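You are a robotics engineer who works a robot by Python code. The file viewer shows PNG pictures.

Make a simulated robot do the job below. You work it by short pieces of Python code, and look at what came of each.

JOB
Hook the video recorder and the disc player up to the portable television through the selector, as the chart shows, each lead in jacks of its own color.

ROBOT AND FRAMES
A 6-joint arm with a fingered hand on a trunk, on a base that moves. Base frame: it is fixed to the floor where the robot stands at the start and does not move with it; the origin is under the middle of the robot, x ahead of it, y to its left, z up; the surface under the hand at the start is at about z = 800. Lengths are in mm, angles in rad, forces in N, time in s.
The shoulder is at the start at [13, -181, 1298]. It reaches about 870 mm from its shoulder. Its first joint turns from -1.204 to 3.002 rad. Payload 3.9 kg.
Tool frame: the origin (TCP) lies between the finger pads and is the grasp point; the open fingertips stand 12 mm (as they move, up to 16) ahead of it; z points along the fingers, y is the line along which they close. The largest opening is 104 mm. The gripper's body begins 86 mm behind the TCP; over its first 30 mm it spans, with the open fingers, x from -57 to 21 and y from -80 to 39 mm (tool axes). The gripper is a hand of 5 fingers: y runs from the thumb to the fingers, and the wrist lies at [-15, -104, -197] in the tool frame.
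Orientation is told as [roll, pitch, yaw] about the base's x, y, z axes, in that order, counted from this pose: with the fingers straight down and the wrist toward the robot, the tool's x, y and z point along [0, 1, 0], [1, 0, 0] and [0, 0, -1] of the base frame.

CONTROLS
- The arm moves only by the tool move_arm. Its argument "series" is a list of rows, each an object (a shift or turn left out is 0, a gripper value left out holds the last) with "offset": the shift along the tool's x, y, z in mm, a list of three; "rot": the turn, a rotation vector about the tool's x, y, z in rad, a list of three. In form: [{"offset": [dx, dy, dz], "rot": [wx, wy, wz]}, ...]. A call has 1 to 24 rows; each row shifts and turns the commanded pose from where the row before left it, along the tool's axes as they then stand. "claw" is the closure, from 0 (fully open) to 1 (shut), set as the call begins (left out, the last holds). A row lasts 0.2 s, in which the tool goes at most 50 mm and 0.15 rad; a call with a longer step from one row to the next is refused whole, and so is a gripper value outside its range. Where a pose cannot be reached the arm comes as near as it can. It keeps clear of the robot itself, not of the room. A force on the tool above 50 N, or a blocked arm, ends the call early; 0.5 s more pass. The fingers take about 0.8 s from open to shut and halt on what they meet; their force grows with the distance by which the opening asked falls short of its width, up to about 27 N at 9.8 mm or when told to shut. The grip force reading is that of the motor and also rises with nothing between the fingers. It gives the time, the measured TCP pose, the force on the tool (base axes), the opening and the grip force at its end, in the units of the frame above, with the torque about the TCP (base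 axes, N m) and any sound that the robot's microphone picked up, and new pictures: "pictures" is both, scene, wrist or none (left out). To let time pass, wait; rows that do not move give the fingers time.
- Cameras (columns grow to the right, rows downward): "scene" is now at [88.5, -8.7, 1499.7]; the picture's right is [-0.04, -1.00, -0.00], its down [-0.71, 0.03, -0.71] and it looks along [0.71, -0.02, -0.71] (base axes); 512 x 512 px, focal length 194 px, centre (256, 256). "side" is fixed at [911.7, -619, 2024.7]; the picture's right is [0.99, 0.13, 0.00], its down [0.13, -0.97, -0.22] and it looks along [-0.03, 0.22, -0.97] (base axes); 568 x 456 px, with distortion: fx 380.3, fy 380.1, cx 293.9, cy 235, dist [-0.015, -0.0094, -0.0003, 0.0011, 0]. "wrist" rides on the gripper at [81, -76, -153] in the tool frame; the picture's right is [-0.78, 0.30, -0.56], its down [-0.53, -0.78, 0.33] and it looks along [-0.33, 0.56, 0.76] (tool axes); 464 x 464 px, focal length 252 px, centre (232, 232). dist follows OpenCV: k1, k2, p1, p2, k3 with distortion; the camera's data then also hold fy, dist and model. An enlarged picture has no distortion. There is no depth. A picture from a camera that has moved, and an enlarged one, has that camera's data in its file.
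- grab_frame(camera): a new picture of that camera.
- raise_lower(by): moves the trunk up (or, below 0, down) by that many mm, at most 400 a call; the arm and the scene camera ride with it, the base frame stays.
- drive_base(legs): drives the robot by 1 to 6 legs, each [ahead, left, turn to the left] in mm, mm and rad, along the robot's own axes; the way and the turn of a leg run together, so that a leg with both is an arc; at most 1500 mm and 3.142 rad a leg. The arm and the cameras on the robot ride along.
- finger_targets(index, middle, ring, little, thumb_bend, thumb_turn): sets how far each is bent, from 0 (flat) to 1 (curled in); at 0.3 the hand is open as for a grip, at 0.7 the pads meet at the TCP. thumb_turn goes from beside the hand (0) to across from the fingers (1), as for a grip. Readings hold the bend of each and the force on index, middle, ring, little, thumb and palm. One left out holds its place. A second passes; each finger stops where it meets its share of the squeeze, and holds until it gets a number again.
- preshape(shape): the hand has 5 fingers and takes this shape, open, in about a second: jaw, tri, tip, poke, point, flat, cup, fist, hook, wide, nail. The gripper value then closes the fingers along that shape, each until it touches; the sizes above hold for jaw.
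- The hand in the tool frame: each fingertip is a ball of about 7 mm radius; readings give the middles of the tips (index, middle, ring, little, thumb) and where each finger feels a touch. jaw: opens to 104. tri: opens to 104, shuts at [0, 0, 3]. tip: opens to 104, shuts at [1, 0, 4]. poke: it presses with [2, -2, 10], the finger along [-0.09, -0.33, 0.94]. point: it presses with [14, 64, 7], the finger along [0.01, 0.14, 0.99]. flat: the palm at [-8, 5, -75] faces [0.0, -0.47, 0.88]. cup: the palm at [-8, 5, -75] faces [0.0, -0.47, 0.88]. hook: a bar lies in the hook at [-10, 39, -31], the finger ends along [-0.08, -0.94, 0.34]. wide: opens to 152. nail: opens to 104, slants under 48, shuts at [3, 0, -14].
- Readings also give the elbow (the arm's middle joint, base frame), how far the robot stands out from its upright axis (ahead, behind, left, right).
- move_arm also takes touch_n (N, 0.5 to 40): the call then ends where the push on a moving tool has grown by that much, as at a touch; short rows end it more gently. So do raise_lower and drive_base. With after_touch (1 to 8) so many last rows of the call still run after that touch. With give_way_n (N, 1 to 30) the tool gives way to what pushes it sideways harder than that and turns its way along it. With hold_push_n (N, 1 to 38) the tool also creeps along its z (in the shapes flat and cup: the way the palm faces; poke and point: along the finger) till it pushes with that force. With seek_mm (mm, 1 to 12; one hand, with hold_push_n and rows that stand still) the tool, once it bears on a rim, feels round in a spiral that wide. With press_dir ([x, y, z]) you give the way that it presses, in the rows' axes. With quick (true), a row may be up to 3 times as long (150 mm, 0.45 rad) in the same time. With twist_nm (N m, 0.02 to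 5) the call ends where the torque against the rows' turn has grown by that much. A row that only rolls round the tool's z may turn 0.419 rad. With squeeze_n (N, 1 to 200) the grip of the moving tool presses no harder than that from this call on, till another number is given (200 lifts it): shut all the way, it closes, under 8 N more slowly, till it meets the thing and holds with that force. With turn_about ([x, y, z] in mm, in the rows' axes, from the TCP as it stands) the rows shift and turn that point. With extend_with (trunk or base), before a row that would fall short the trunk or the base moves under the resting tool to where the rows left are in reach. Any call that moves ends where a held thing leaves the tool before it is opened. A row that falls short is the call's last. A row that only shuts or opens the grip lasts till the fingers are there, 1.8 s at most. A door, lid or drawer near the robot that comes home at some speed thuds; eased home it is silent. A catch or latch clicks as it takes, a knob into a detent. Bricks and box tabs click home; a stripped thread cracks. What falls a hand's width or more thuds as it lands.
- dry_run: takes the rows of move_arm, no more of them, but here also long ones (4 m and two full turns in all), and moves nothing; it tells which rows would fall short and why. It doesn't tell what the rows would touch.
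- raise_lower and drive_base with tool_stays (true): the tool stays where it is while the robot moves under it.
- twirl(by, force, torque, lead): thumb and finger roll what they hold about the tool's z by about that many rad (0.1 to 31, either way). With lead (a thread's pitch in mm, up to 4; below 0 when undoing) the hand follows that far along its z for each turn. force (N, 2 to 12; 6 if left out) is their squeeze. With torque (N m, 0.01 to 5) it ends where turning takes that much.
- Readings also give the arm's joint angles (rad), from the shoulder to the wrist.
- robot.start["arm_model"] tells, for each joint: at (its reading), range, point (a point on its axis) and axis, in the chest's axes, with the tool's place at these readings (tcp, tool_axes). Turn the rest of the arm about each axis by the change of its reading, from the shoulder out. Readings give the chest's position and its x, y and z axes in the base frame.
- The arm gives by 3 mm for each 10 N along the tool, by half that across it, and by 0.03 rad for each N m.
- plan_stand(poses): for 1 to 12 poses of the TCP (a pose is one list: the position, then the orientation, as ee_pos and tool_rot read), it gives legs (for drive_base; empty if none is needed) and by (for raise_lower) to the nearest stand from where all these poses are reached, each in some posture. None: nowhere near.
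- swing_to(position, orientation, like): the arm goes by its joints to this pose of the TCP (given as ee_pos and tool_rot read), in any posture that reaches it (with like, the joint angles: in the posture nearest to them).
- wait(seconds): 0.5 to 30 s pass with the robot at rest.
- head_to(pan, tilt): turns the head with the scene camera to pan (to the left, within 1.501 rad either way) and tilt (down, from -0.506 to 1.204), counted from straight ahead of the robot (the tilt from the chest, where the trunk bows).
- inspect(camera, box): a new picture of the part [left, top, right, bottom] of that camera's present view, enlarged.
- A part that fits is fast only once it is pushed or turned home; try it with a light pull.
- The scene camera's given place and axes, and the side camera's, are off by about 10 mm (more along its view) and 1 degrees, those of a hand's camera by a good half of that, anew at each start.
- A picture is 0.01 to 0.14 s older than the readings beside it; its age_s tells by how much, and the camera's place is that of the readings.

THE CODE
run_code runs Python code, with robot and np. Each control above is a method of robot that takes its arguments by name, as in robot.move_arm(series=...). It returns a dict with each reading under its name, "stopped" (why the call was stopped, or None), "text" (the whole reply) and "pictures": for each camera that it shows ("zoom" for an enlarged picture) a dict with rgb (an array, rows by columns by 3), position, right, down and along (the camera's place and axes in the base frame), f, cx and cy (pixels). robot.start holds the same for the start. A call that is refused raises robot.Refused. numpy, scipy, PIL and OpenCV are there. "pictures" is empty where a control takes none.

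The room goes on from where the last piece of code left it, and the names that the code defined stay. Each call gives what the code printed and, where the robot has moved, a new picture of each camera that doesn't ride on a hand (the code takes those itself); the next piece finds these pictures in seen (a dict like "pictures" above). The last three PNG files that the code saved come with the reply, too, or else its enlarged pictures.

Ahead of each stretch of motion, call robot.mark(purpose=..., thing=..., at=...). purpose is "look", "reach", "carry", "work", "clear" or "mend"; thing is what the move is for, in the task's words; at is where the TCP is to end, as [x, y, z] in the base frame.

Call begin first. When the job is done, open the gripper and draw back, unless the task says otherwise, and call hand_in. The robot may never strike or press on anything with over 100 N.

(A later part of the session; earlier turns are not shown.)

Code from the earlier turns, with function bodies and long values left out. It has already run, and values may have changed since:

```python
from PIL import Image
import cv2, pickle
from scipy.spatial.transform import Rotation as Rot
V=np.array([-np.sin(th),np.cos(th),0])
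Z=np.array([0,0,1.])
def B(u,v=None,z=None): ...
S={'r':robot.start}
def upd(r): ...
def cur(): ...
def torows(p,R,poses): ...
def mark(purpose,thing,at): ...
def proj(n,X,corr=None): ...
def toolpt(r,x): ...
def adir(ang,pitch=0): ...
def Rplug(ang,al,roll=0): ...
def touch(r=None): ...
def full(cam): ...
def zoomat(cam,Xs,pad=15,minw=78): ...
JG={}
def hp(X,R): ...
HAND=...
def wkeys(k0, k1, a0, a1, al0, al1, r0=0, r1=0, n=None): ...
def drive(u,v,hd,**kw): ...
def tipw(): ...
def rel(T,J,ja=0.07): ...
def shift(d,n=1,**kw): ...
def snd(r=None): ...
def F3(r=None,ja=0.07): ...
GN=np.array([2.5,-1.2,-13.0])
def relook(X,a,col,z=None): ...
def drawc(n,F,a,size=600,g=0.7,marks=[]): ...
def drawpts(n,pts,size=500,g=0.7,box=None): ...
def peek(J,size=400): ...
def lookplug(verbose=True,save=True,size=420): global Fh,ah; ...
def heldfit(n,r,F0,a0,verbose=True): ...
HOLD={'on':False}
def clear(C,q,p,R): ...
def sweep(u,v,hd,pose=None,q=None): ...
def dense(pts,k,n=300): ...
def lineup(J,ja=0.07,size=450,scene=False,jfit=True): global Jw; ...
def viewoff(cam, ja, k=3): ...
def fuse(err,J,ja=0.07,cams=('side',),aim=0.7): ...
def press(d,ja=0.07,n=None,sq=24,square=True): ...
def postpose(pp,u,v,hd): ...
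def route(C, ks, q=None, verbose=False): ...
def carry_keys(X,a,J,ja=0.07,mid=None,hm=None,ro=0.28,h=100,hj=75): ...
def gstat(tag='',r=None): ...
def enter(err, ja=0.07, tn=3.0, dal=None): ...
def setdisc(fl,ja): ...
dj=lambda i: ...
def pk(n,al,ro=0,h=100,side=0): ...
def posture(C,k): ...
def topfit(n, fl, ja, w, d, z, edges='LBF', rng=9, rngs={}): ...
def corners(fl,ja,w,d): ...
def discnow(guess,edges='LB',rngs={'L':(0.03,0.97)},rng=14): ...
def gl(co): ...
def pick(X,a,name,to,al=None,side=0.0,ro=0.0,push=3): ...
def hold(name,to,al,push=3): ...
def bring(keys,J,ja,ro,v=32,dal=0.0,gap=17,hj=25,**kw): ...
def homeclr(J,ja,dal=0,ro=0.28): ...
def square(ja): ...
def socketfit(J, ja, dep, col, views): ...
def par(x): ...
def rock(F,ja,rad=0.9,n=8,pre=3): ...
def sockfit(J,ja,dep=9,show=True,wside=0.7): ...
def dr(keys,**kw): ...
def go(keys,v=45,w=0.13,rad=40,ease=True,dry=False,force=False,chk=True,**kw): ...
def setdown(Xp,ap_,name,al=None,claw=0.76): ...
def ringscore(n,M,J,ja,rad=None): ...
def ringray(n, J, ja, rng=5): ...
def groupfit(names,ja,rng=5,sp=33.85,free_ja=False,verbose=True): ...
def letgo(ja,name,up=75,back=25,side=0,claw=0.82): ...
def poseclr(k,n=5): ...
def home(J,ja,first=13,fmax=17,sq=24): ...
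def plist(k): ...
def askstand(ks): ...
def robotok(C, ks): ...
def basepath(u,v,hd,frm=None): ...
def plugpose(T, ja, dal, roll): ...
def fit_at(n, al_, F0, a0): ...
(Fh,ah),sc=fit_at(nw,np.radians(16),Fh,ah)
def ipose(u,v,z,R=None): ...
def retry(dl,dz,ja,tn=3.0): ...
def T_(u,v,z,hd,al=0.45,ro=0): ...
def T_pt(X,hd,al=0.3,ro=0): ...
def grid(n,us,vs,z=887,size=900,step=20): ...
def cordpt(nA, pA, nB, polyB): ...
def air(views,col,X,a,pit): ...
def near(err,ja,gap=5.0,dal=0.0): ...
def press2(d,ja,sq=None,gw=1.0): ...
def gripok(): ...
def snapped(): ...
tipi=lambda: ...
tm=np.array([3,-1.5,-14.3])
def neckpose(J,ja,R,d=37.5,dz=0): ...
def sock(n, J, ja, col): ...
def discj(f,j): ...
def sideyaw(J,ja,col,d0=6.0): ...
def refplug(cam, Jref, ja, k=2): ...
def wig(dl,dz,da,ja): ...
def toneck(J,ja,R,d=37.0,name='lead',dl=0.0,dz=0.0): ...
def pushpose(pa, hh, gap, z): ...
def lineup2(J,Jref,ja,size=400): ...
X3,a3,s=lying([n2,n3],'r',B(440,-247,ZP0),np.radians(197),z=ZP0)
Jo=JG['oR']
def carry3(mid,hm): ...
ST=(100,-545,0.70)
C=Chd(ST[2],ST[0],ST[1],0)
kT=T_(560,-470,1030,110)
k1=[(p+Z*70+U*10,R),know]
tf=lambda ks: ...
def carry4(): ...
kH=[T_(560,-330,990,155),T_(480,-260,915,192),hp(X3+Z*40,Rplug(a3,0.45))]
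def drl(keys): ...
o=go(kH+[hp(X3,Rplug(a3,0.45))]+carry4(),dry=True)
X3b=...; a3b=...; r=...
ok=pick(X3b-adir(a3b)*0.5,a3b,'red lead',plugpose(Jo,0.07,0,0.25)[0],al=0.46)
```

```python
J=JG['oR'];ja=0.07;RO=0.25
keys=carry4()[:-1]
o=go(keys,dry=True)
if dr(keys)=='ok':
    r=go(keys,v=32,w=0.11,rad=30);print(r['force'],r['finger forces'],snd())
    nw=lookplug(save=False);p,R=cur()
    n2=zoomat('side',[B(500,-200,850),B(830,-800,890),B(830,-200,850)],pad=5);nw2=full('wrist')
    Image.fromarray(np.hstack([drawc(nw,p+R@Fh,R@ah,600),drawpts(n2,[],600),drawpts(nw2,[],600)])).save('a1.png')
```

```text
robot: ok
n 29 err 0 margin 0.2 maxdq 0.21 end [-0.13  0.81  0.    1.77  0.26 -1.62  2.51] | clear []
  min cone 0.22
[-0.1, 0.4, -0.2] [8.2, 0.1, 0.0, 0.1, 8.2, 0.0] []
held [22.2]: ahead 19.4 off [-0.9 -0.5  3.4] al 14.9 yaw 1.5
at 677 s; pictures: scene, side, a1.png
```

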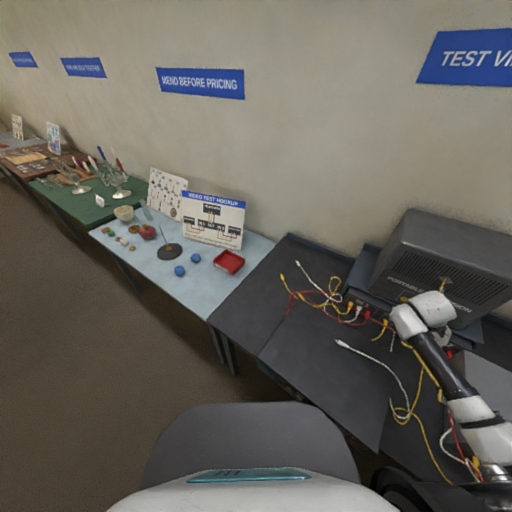

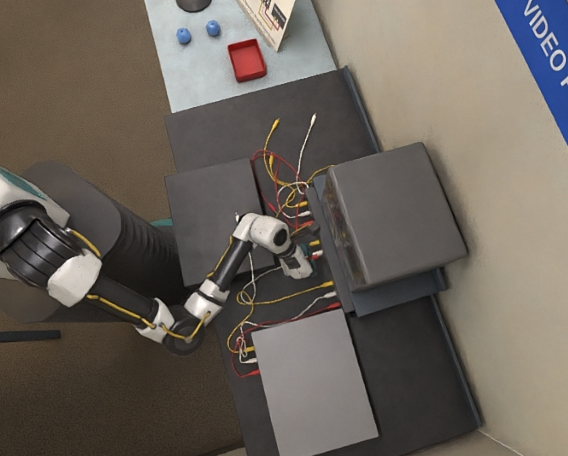

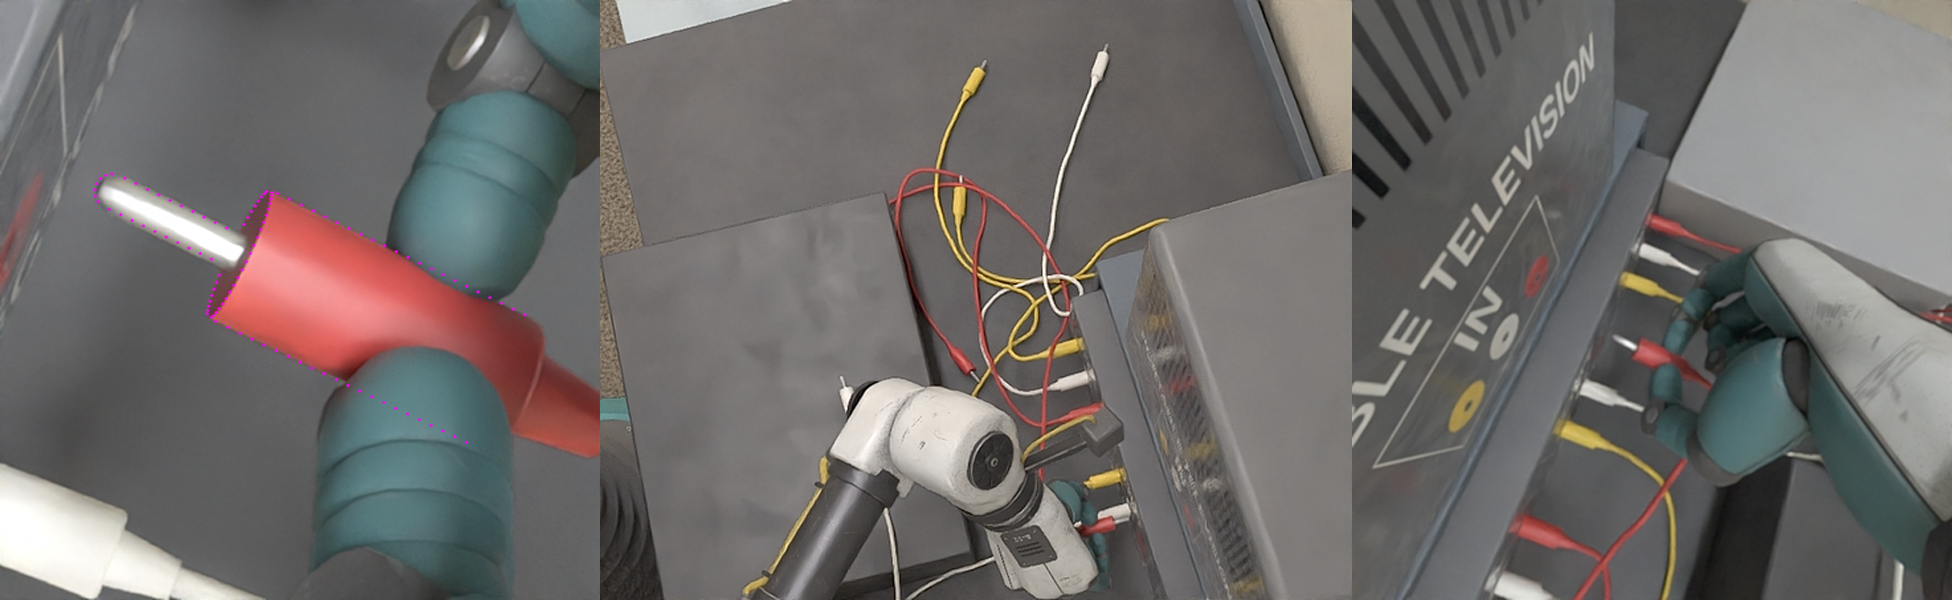

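```python
for d in (-6,6,10,14,18):
    for dal in (0,0.06):
        k=plugpose(J+adir(ja)*d,ja,dal,RO);HOLD['on']=False;print(d,dal,poseclr(k,4));HOLD['on']=True
```

```text
-6 0 (np.float64(0.56), [('cam-tv', 12), ('index-sel', 31), ('thumb-sel', 31), ('palm-sel', 35)])
-6 0.06 (np.float64(0.62), [('cam-tv', 22), ('index-sel', 31), ('thumb-sel', 33), ('index-desk', 35)])
6 0 (np.float64(0.58), [('cam-tv', 0), ('index-sel', 19), ('thumb-sel', 19), ('palm-sel', 23)])
6 0.06 (np.float64(0.63), [('cam-tv', 10), ('index-sel', 19), ('thumb-sel', 21), ('palm-sel', 26)])
10 0 (np.float64(0.59), [('cam-tv', -3), ('index-sel', 15), ('thumb-sel', 15), ('palm-sel', 19)])
10 0.06 (np.float64(0.64), [('cam-tv', 6), ('index-sel', 15), ('thumb-sel', 17), ('palm-sel', 22)])
14 0 (np.float64(0.6), [('cam-tv', -7), ('index-sel', 11), ('thumb-sel', 11), ('palm-sel', 15)])
14 0.06 (np.float64(0.65), [('cam-tv', 2), ('index-sel', 11), ('thumb-sel', 13), ('palm-sel', 18)])
18 0 (np.float64(0.6), [('cam-tv', -11), ('index-sel', 7), ('thumb-sel', 7), ('palm-sel', 11)])
18 0.06 (np.float64(0.65), [('cam-tv', -1), ('index-sel', 7), ('thumb-sel', 9), ('palm-sel', 14)])
at 677 s; pictures: none, as the robot has not moved
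```

```python
DAL=0.04
r=go([plugpose(J-adir(ja)*20+Z*40,ja,DAL,RO),plugpose(J-adir(ja)*13+Z*1,ja,DAL,RO)],v=22,rad=12);print(r['force'],r['finger forces'],touch())
e0=lineup2(J,JG['oW'],ja)
err=lineup(J,ja,size=400);Image.open('a1.png').save('a2.png');e0=lineup2(J,JG['oW'],ja)
```

```text
[1.2, -0.1, 0.0] [9.0, 0.1, 0.1, 0.0, 9.3, 0.1] ['touch: [[4.8, 4.1, -10.1], -, -, -, [3.9, -7.3, -11.8]]']
held [22.1]: ahead 17.6 off [-0.9  0.3  3.2] al 15.5 yaw 1.8
model tip [-12.    0.2   0.8] axis [ 1.   -0.    0.03]
wrist ref: normal [-0. -1. -0.] shift [ 0.9 -0.7] score 22.8
side held [ 0.   -0.99 -0.12] [-0.7 -0.8 -0.6] -0.4
side ref: normal [-0.   -0.99 -0.15] shift [-0.2 -1.2] score 25.6
lateral by wrist 1.1 by side 0.7
held [22.4]: ahead 17.5 off [-0.9  0.4  3.2] al 16.0 yaw 3.0
jack by wrist [3.6 2.5 0. ] tip rel [-15.8  -3.    0.3] axis [ 1.   -0.02  0.01] [9.0, 0.1, 0.1, 0.0, 9.3, 0.1] ['touch: [[4.8, 4.1, -10.1], -, -, -, [3.9, -7.3, -11.8]]']
held [22.2]: ahead 17.5 off [-0.9  0.4  3.2] al 16.0 yaw 3.0
model tip [-12.2  -0.4   0.3] axis [ 1.   -0.02  0.01]
wrist ref: normal [-0. -1. -0.] shift [ 0.9 -0.7] score 23.2
side held [-0.02 -0.99 -0.12] [-1.2 -1.1 -1.1] -0.4
side ref: normal [-0.   -0.99 -0.15] shift [-0.2 -1.1] score 25.4
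lateral by wrist 0.5 by side 0.5
at 679 s; pictures: scene, side, a2.png, a1.png
```

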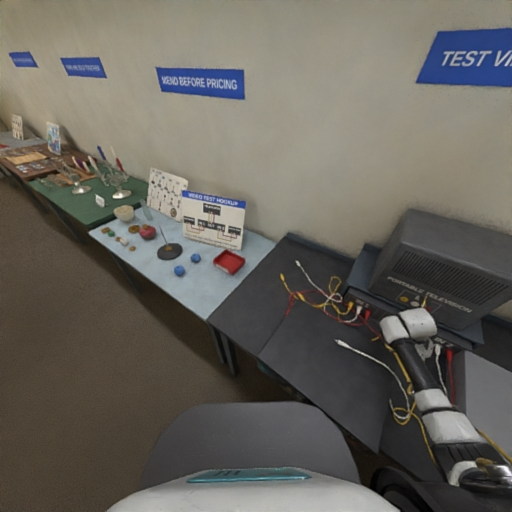

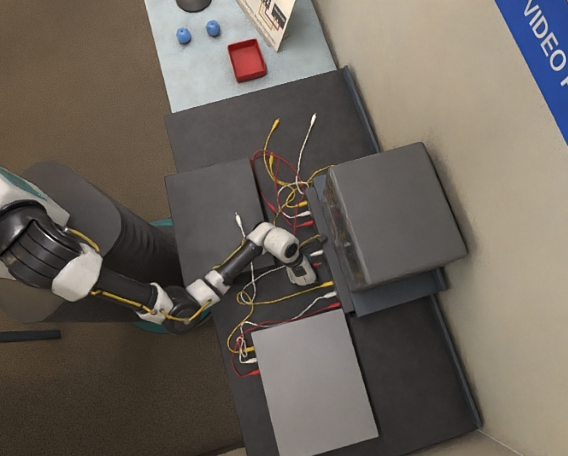

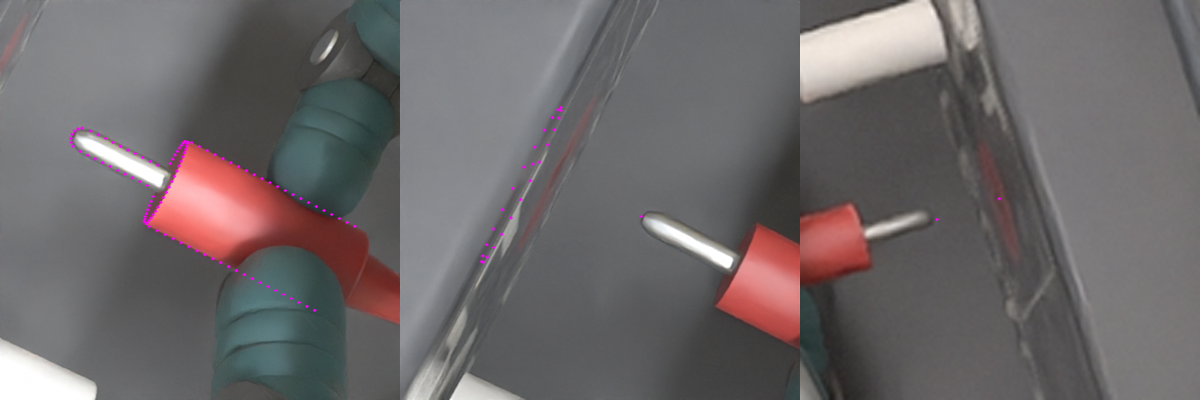

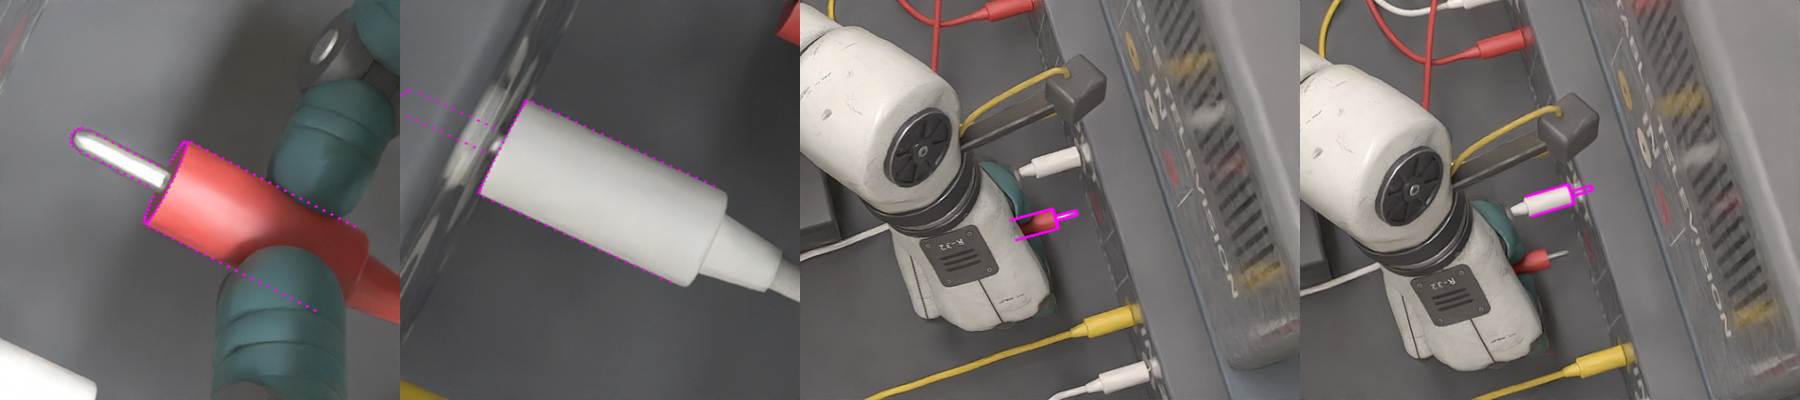

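```python
mark('work','red lead, selector OUT',plugpose(J+adir(ja)*14,ja,0.1,RO)[0])
dep=enter(np.array([-12.2,0.6,-0.2]),ja,tn=3.0)
nw=lookplug(save=False);print(rel(tipw(),J,ja).round(1),rel(cur()[1]@ah,0,ja).round(2));peek(J,500)
HOLD['on']=False;print(poseclr(cur(),3));HOLD['on']=True
```

```text
enter: stopped True moved [16.4 -1.5 -0.4] depth 4.2 F [-0.6 -0.1 -0.1] [13.9, 0.1, 0.1, 0.0, 13.3, 0.0] []
held [20.4]: ahead 17.7 off [-0.9 -0.8  2.9] al 18.2 yaw 3.1
[ 4.3 -0.7 -0.8] [ 1.   -0.01 -0.03]
(np.float64(0.62), [('cam-tv', 7), ('index-sel', 19), ('thumb-sel', 20)])
at 682 s; pictures: scene, side, a1.png
```

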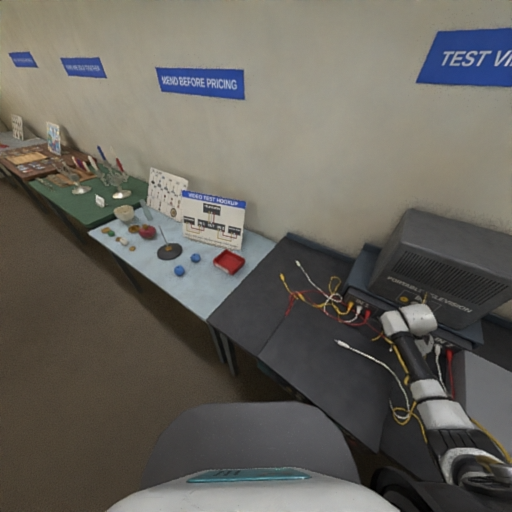

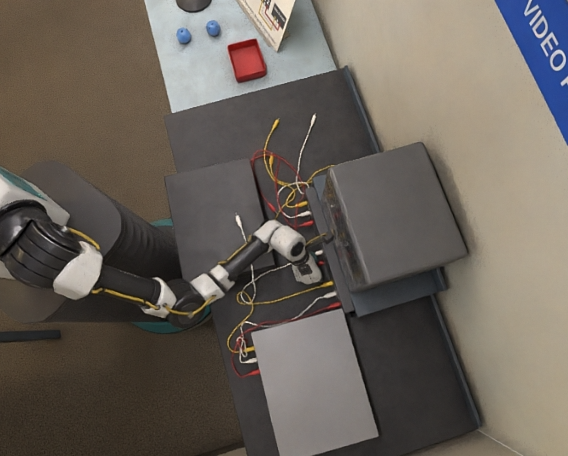

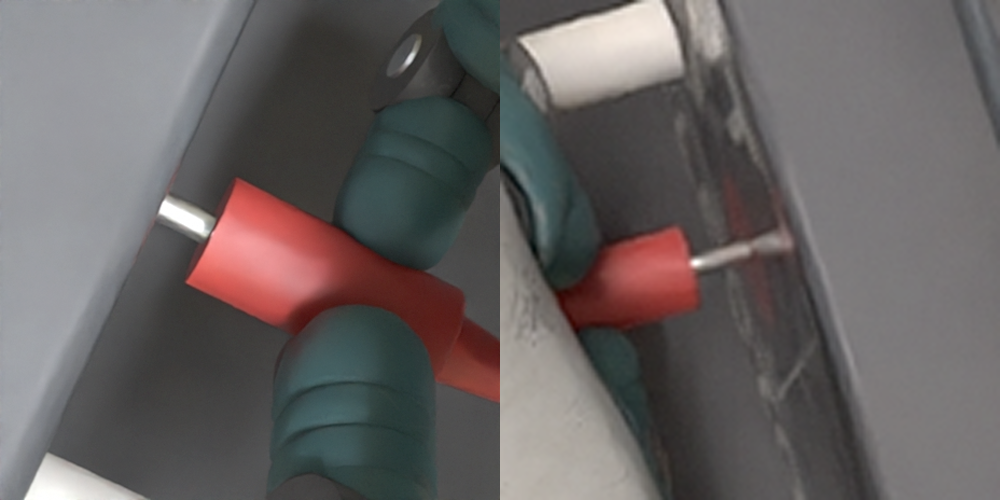

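```python
def leanpress(d,th_,ja,n=4,**kw):
    global Fh,ah
    p0,R0_=cur();c=Fh-ah*((Fh-GN)@ah);c0=p0+R0_@c;poses=[]
    for i in range(1,n+1):
        R=R0_@Rot.from_rotvec([0,th_*i/n,0]).as_matrix();poses.append((c0+adir(ja)*d*i/n-R@c,R))
    r=upd(robot.move_arm(series=torows(p0,R0_,poses),**kw));Q=Rot.from_rotvec([0,-th_,0]).as_matrix();Fh=c+Q@(Fh-c);ah=Q@ah
    print('leanpress moved',rel(toolpt(r,c),c0,ja).round(1),'F',F3(ja=ja),r['finger forces'],snd());return r
r=leanpress(3.5,0.03,ja,3)
r=leanpress(1.0,0.10,ja,4)
nw=lookplug(save=False);print(rel(tipw(),J,ja).round(1),rel(cur()[1]@ah,0,ja).round(2));peek(J,500)
HOLD['on']=False;print(poseclr(cur(),3));HOLD['on']=True
```

```text
leanpress moved [ 1.4 -0.4 -0. ] F [-2.7 -0.6 -1. ] [20.9, 0.0, 0.0, 0.0, 20.9, 0.1] []
leanpress moved [ 2.3  0.7 -1. ] F [-3.3 -1.6 -2.3] [22.4, 0.0, 0.1, 0.0, 21.2, 0.0] []
held [18.8]: ahead 17.6 off [-1.1 -1.8  2.9] al 21.0 yaw 2.0
[7.6 0.7 0.9] [ 1.   -0.01  0.05]
(np.float64(0.66), [('index-sel', 17), ('thumb-sel', 18), ('cam-tv', 25)])
at 685 s; pictures: scene, side, a1.png
```

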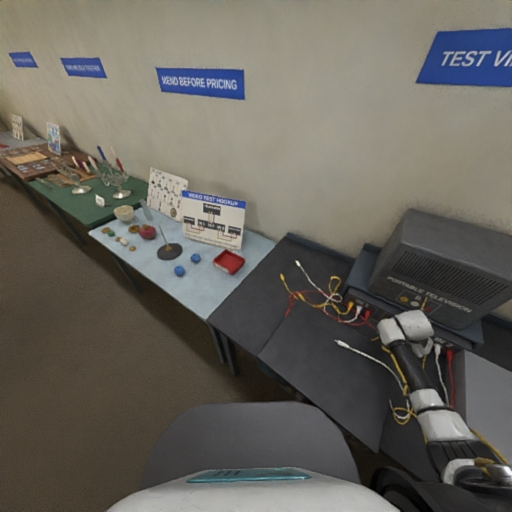

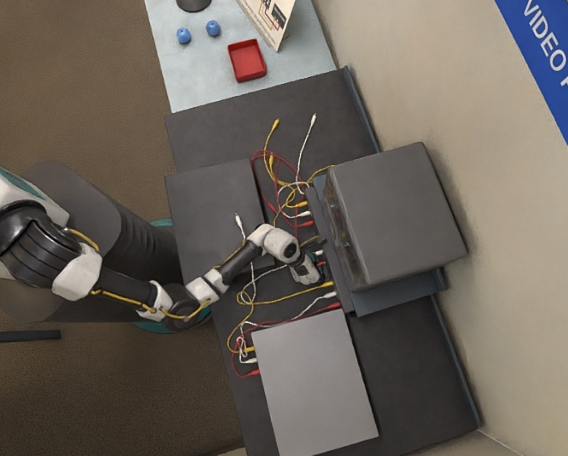

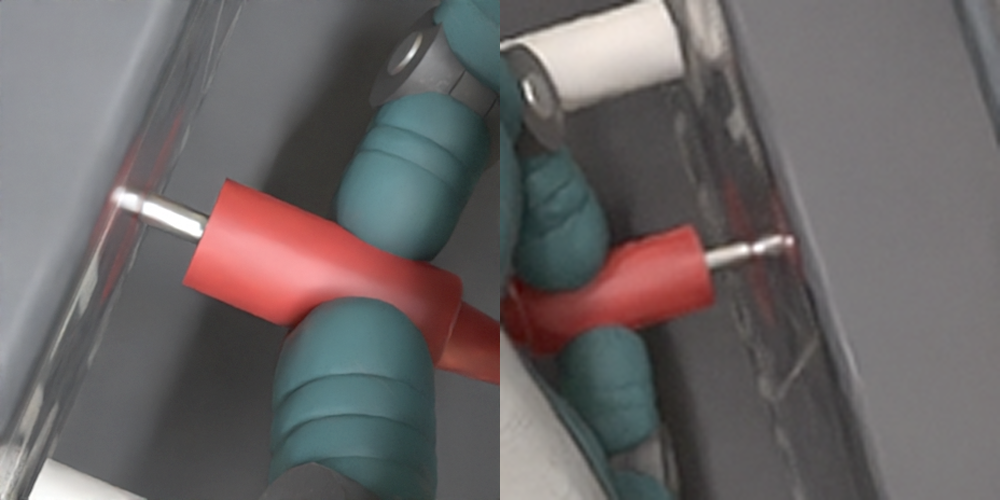

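```python
r=leanpress(6,-0.035,ja,4,give_way_n=1.0)
if gripok() and not snapped() and -F3(ja=ja)[0]<12: r=press2(5,ja,sq=26)
if gripok() and not snapped() and -F3(ja=ja)[0]<13: r=press2(3.5,ja,sq=27)
print('G',rel(toolpt(S['r'],GN),J,ja).round(1),touch());peek(J,500)
HOLD['on']=False;print(poseclr(cur(),3));HOLD['on']=True
```

```text
leanpress moved [ 2.1 -0.1  1.6] F [-7.8 -0.8 -1.6] [21.0, 0.0, 0.0, 0.1, 20.8, 0.0] []
press: moved [ 6.2 -0.1  0. ] F [-8.5 -0.6  0.2] [23.5, 0.1, 0.0, 0.0, 23.1, 0.1] ['heard: snap'] None
G [-15.6  -1.6   3.3] ['touch: [[3.1, 5.0, -10.6], -, -, -, [1.0, -6.8, -11.5]]']
(np.float64(0.71), [('index-sel', 8), ('thumb-sel', 10), ('cam-tv', 11)])
at 687 s; pictures: scene, side, a1.png
```

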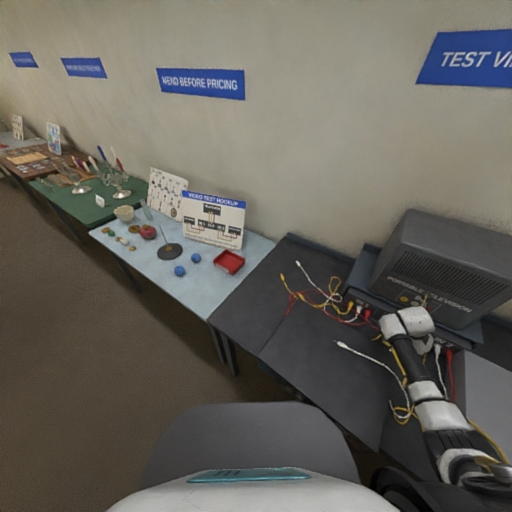

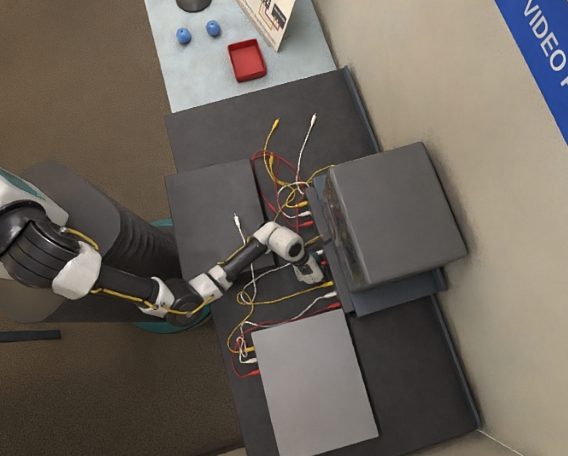

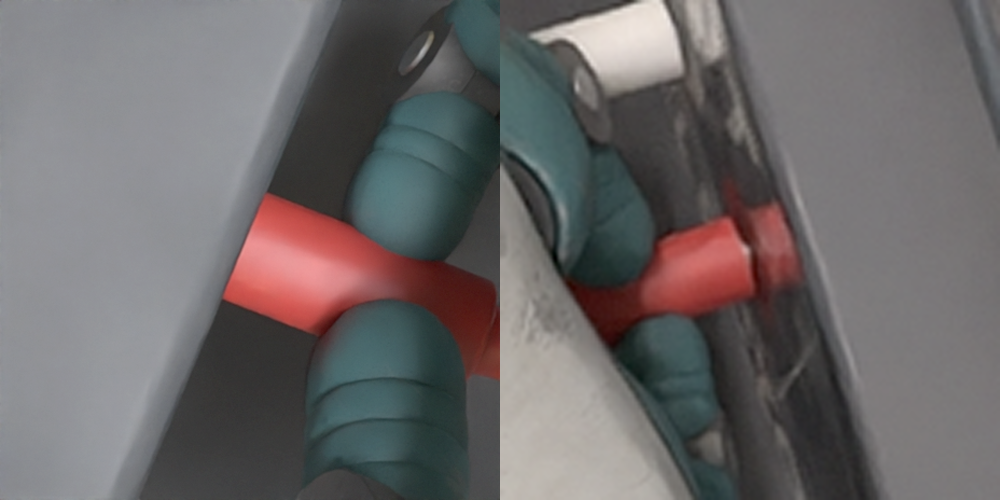

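```python
r=press2(3,ja,sq=27)
if -F3(ja=ja)[0]<11.5: r=press2(1.5,ja)
nw,nd=peek(J,500);a1_=np.asarray(Image.open('a1.png'))
f=F3(ja=ja);r=shift(-adir(ja)*((-f[0]+3.5)/1.5),3);print('pull',F3(ja=ja),r['finger forces'],snd())
nd=zoomat('side',[J+V*17],pad=5)
Image.fromarray(np.hstack([a1_,drawpts(nd,[],500,box=(proj(nd,J+V*17),90))])).save('a1.png')
```

```text
press: moved [ 0.5 -0.4 -0.9] F [-10.1   0.7  -0.2] [23.1, 0.1, 0.0, 0.1, 23.5, 0.0] [] None
press: moved [ 0.2  0.  -0.2] F [-14.2   1.1   2.1] [23.1, 0.0, 0.1, 0.1, 24.4, 0.0] [] None
pull [ 6.4 -1.8 -2.7] [22.7, 0.0, 0.0, 0.0, 21.8, 0.0] []
at 690 s; pictures: scene, side, a1.png
```

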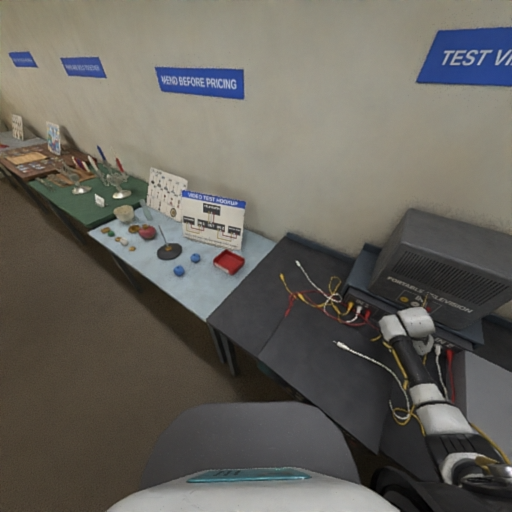

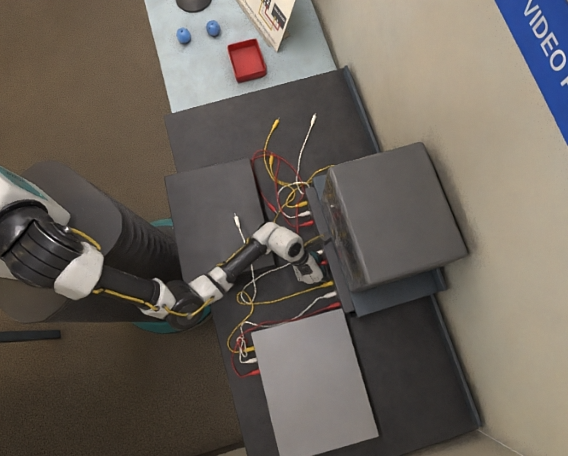

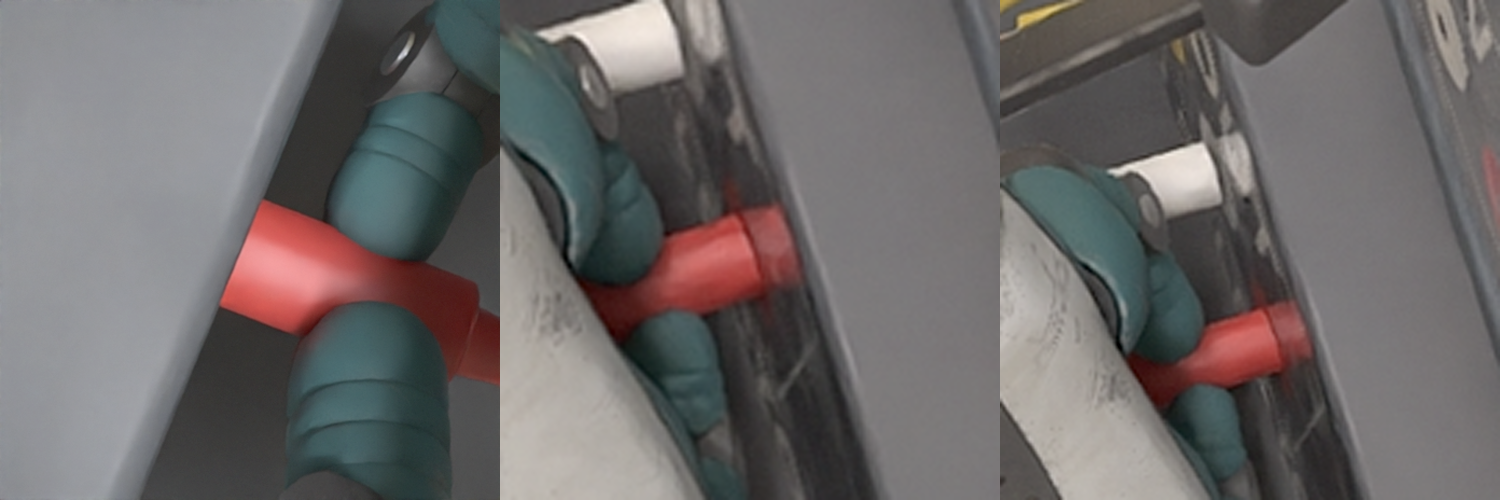

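```python
HOLD['on']=False
letgo(ja,'red lead',up=48,back=28,side=20,claw=0.84)
def gaps(names,cam='side',size=300):
    ims=[]
    for k in names:
        n=zoomat(cam,[JG[k]],pad=4 if cam=='side' else 12);hf=42 if cam=='side' else 130
        im=drawpts(n,[],size,box=(proj(n,JG[k]-adir(0.07)*4),hf)).copy();cv2.putText(im,k,(5,20),0,0.7,(0,255,0),2);ims.append(im[:size,:size])
    return ims
ims=gaps(['i1Y','i1W','i1R','oY','oW','oR','i2Y','i2W','i2R'])+gaps(['oY','oW','oR'],'wrist')
Image.fromarray(np.vstack([np.hstack(ims[:6]),np.hstack(ims[6:])])).save('a1.png')
```

```text
open gap 17.3 [0.0, 0.1, 0.0, 0.0, 0.2, 0.1] [-0.   0.4 -0.1] []
[]
at 694 s; pictures: scene, side, a1.png
```

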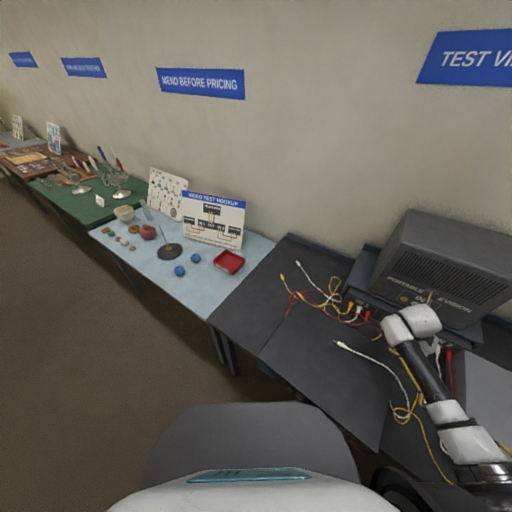

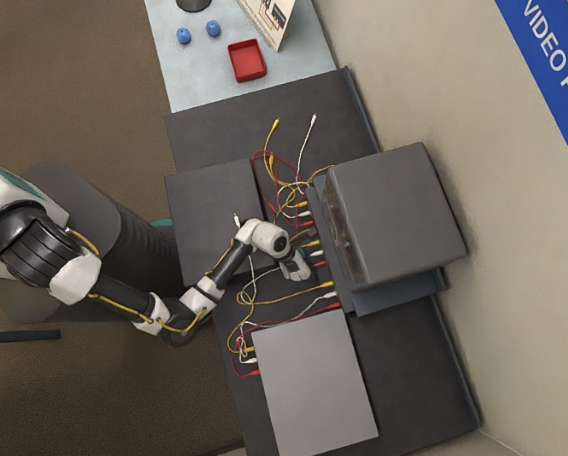

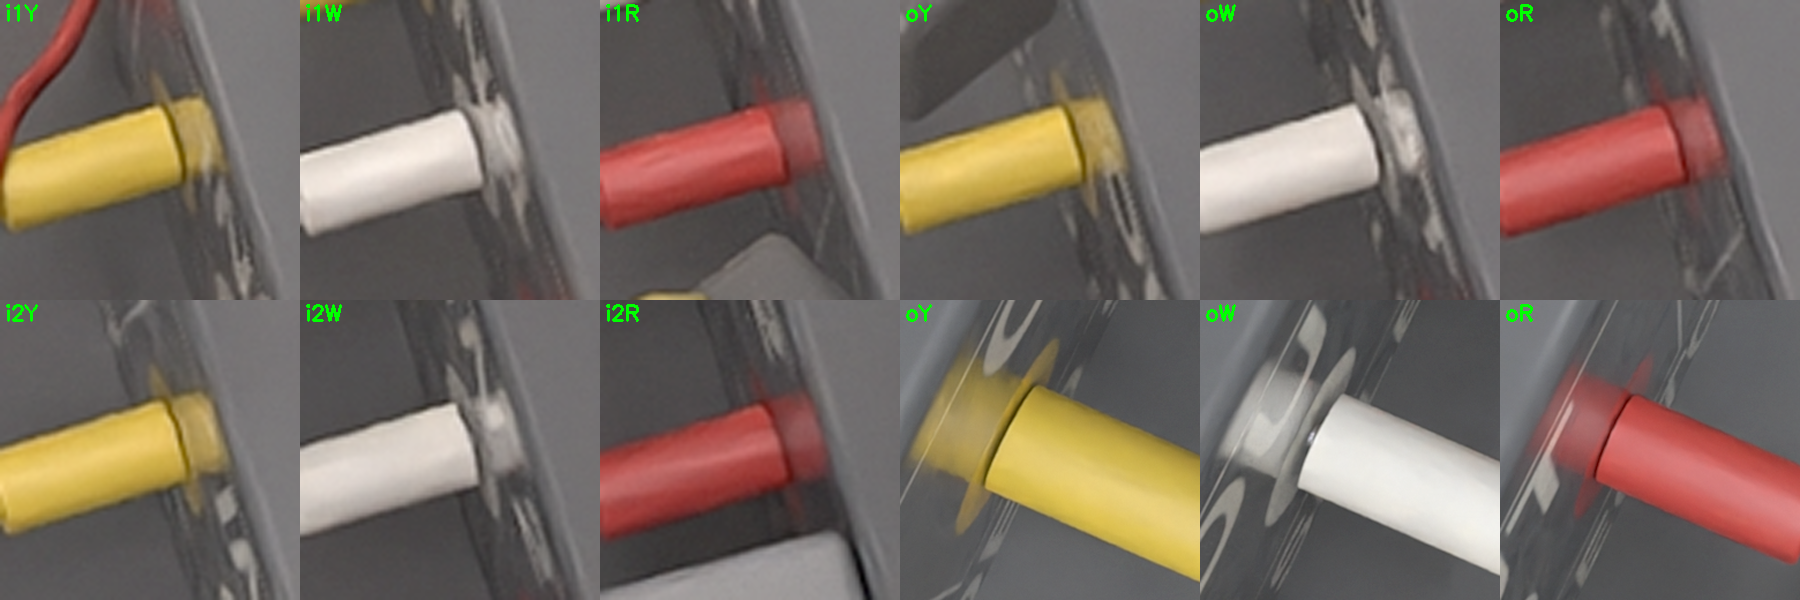

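```python
J=JG['oW'];Rn=Rplug(ja,0.48,0.03);k=neckpose(J,ja,Rn,34.5,0.8)
print(poseclr(k,5));print(HAND)
n=zoomat('wrist',[J-adir(ja)*90,JG['oY'],JG['oR']],pad=30);n2=zoomat('side',[J-adir(ja)*50],pad=12)
Image.fromarray(np.hstack([drawpts(n,proj(n,[J-adir(ja)*34.5]),600),drawpts(n2,proj(n2,[J-adir(ja)*34.5]),600)])).save('a1.png')
nr,sh,im=refplug('wrist',J-adir(ja)*1.0,ja)
```

```text
(np.float64(0.6), [('fore-rec', 16), ('palm-rec', 19), ('thumb-sel', 28), ('index-sel', 29), ('neck-rec', 34)])
{'cam': ([[81, -76, -153]], 19), 'strut': ([[50, -74, -153], [20, -72, -153]], 14), 'palm': ([[-44, 25, -72], [-44, 10, -95], [-44, -20, -120], [-44, -45, -135], [-20, 25, -72], [-20, 10, -95], [-20, -20, -120], [-20, -45, -135], [7, 25, -72], [7, 10, -95], [7, -20, -120], [7, -45, -135]], 14), 'thumb': ([[8, -45, -85], [4, -46, -56], [3, -39, -27]], 12), 'curl': ([[-9, 19, -30], [-9, -5, -39], [-26, 17, -36], [-26, -6, -45], [-42, 14, -46], [-40, -6, -54]], 10), 'index': ([[7, 32, -39], [4, 24, -24]], 9)}
wrist ref: normal [ 0.   -1.    0.05] shift [-0.3  1. ] score 23.9
at 694 s; pictures: a1.png
```

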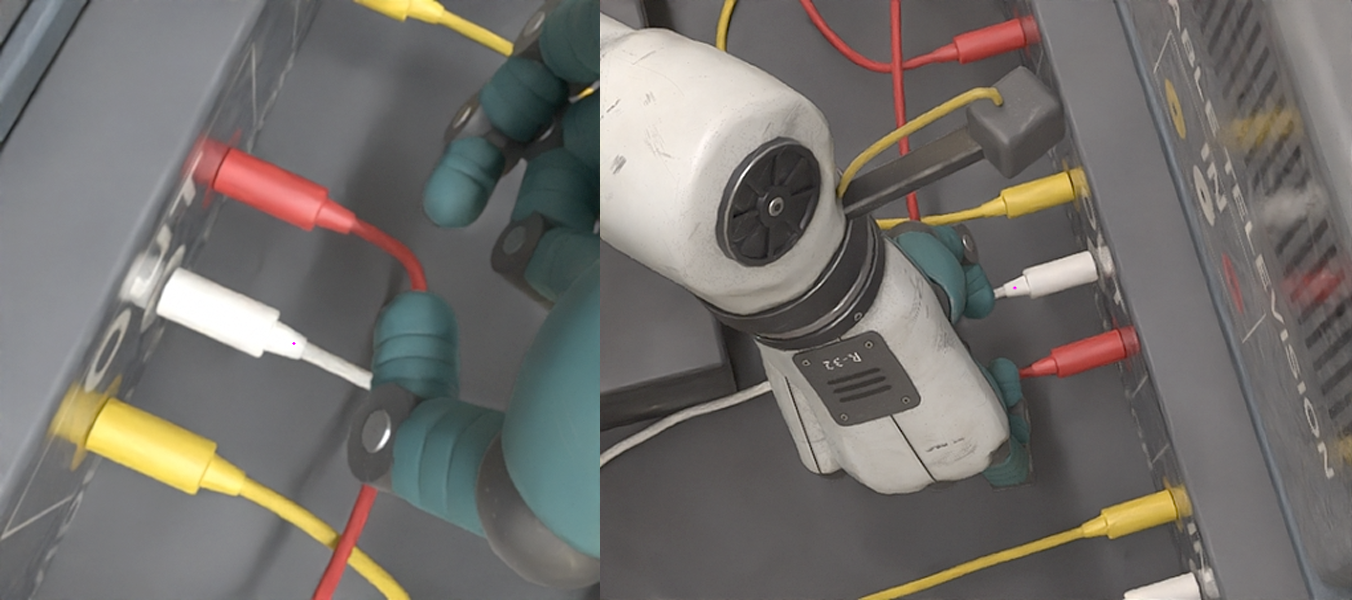

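```python
k=neckpose(J,ja,Rn,35.5,1.0);mark('work','white lead, selector OUT',k[0])
r=go([neckpose(J,ja,Rn,40,20),k],v=15,w=0.09,rad=8,claw=0.88,force=True);print(F3(ja=ja),touch(),rel(toolpt(r,tm),J,ja).round(1))
r=upd(robot.move_arm(series=[{}]*2,claw=1.0,squeeze_n=14));gstat();print(F3(ja=ja))
if gripok():
    r=press2(7,ja,gw=0)
    if -F3(ja=ja)[0]<11: r=press2(2.5,ja,gw=0)
n=zoomat('wrist',[J-adir(ja)*45,J],pad=30)
Image.fromarray(np.hstack([drawpts(n,[],400)]+gaps(['oW'],size=400))).save('a1.png')
```

```text
[-2.1  2.2  5.3] ['touch: [[1.7, 34.0, -16.3], -, -, -, [1.9, -33.0, -12.0]]'] [-35.5   2.5   3.7]
 t 696.9 gap 3.0 ff 12.7 10.4 mot 14.6 tips [  5.3   8.2 -14. ] [  2.7  -7.8 -14.9] ['touch: [[7.0, 2.9, -11.1], -, -, -, [3.2, -3.0, -14.1]]'] 0.75 0.5
[-2.5  1.7  2.4]
press: moved [ 0.8 -0.6  0.6] F [-10.9   1.2   3.6] [18.4, 0.0, 0.0, 0.0, 14.7, 0.1] [] None
press: moved [ 0.3 -0.9  1. ] F [-12.9   2.    3.2] [22.3, 0.0, 0.0, 0.0, 14.5, 0.0] [] None
at 699 s; pictures: scene, side, a1.png
```

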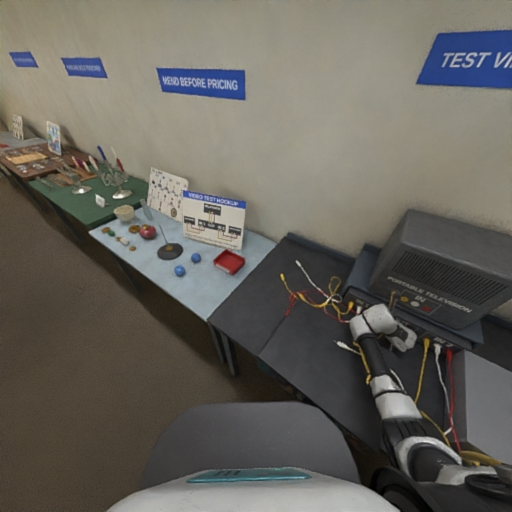

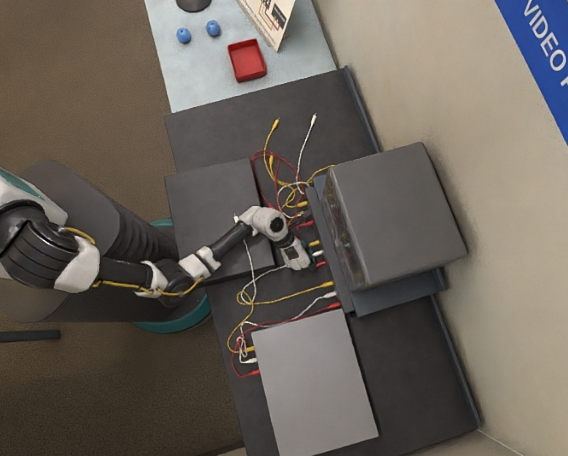

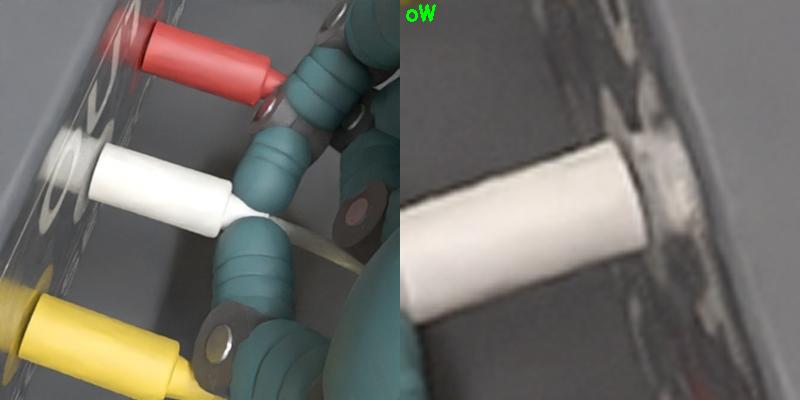

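```python
letgo(ja,'white lead',up=120,back=10,side=0,claw=0.88)
n2=zoomat('side',[B(540,-180,806),B(900,-180,806),B(800,-600,806),B(560,-600,806)],pad=2)
k_=grid(n2,(560,920),(-640,-160),z=806,size=1000,step=40)
n3=zoomat('scene',[B(560,-200,806),B(900,-200,806),B(780,-650,900),B(560,-620,806)],pad=2)
Image.fromarray(drawpts(n3,[],900)).save('a2.png')
```

```text
open gap 14.9 [4.4, 0.0, 0.1, 0.0, 2.4, 0.0] [-1.2  1.2  3.6] []
[]
at 702 s; pictures: scene, side, a1.png, a2.png
```

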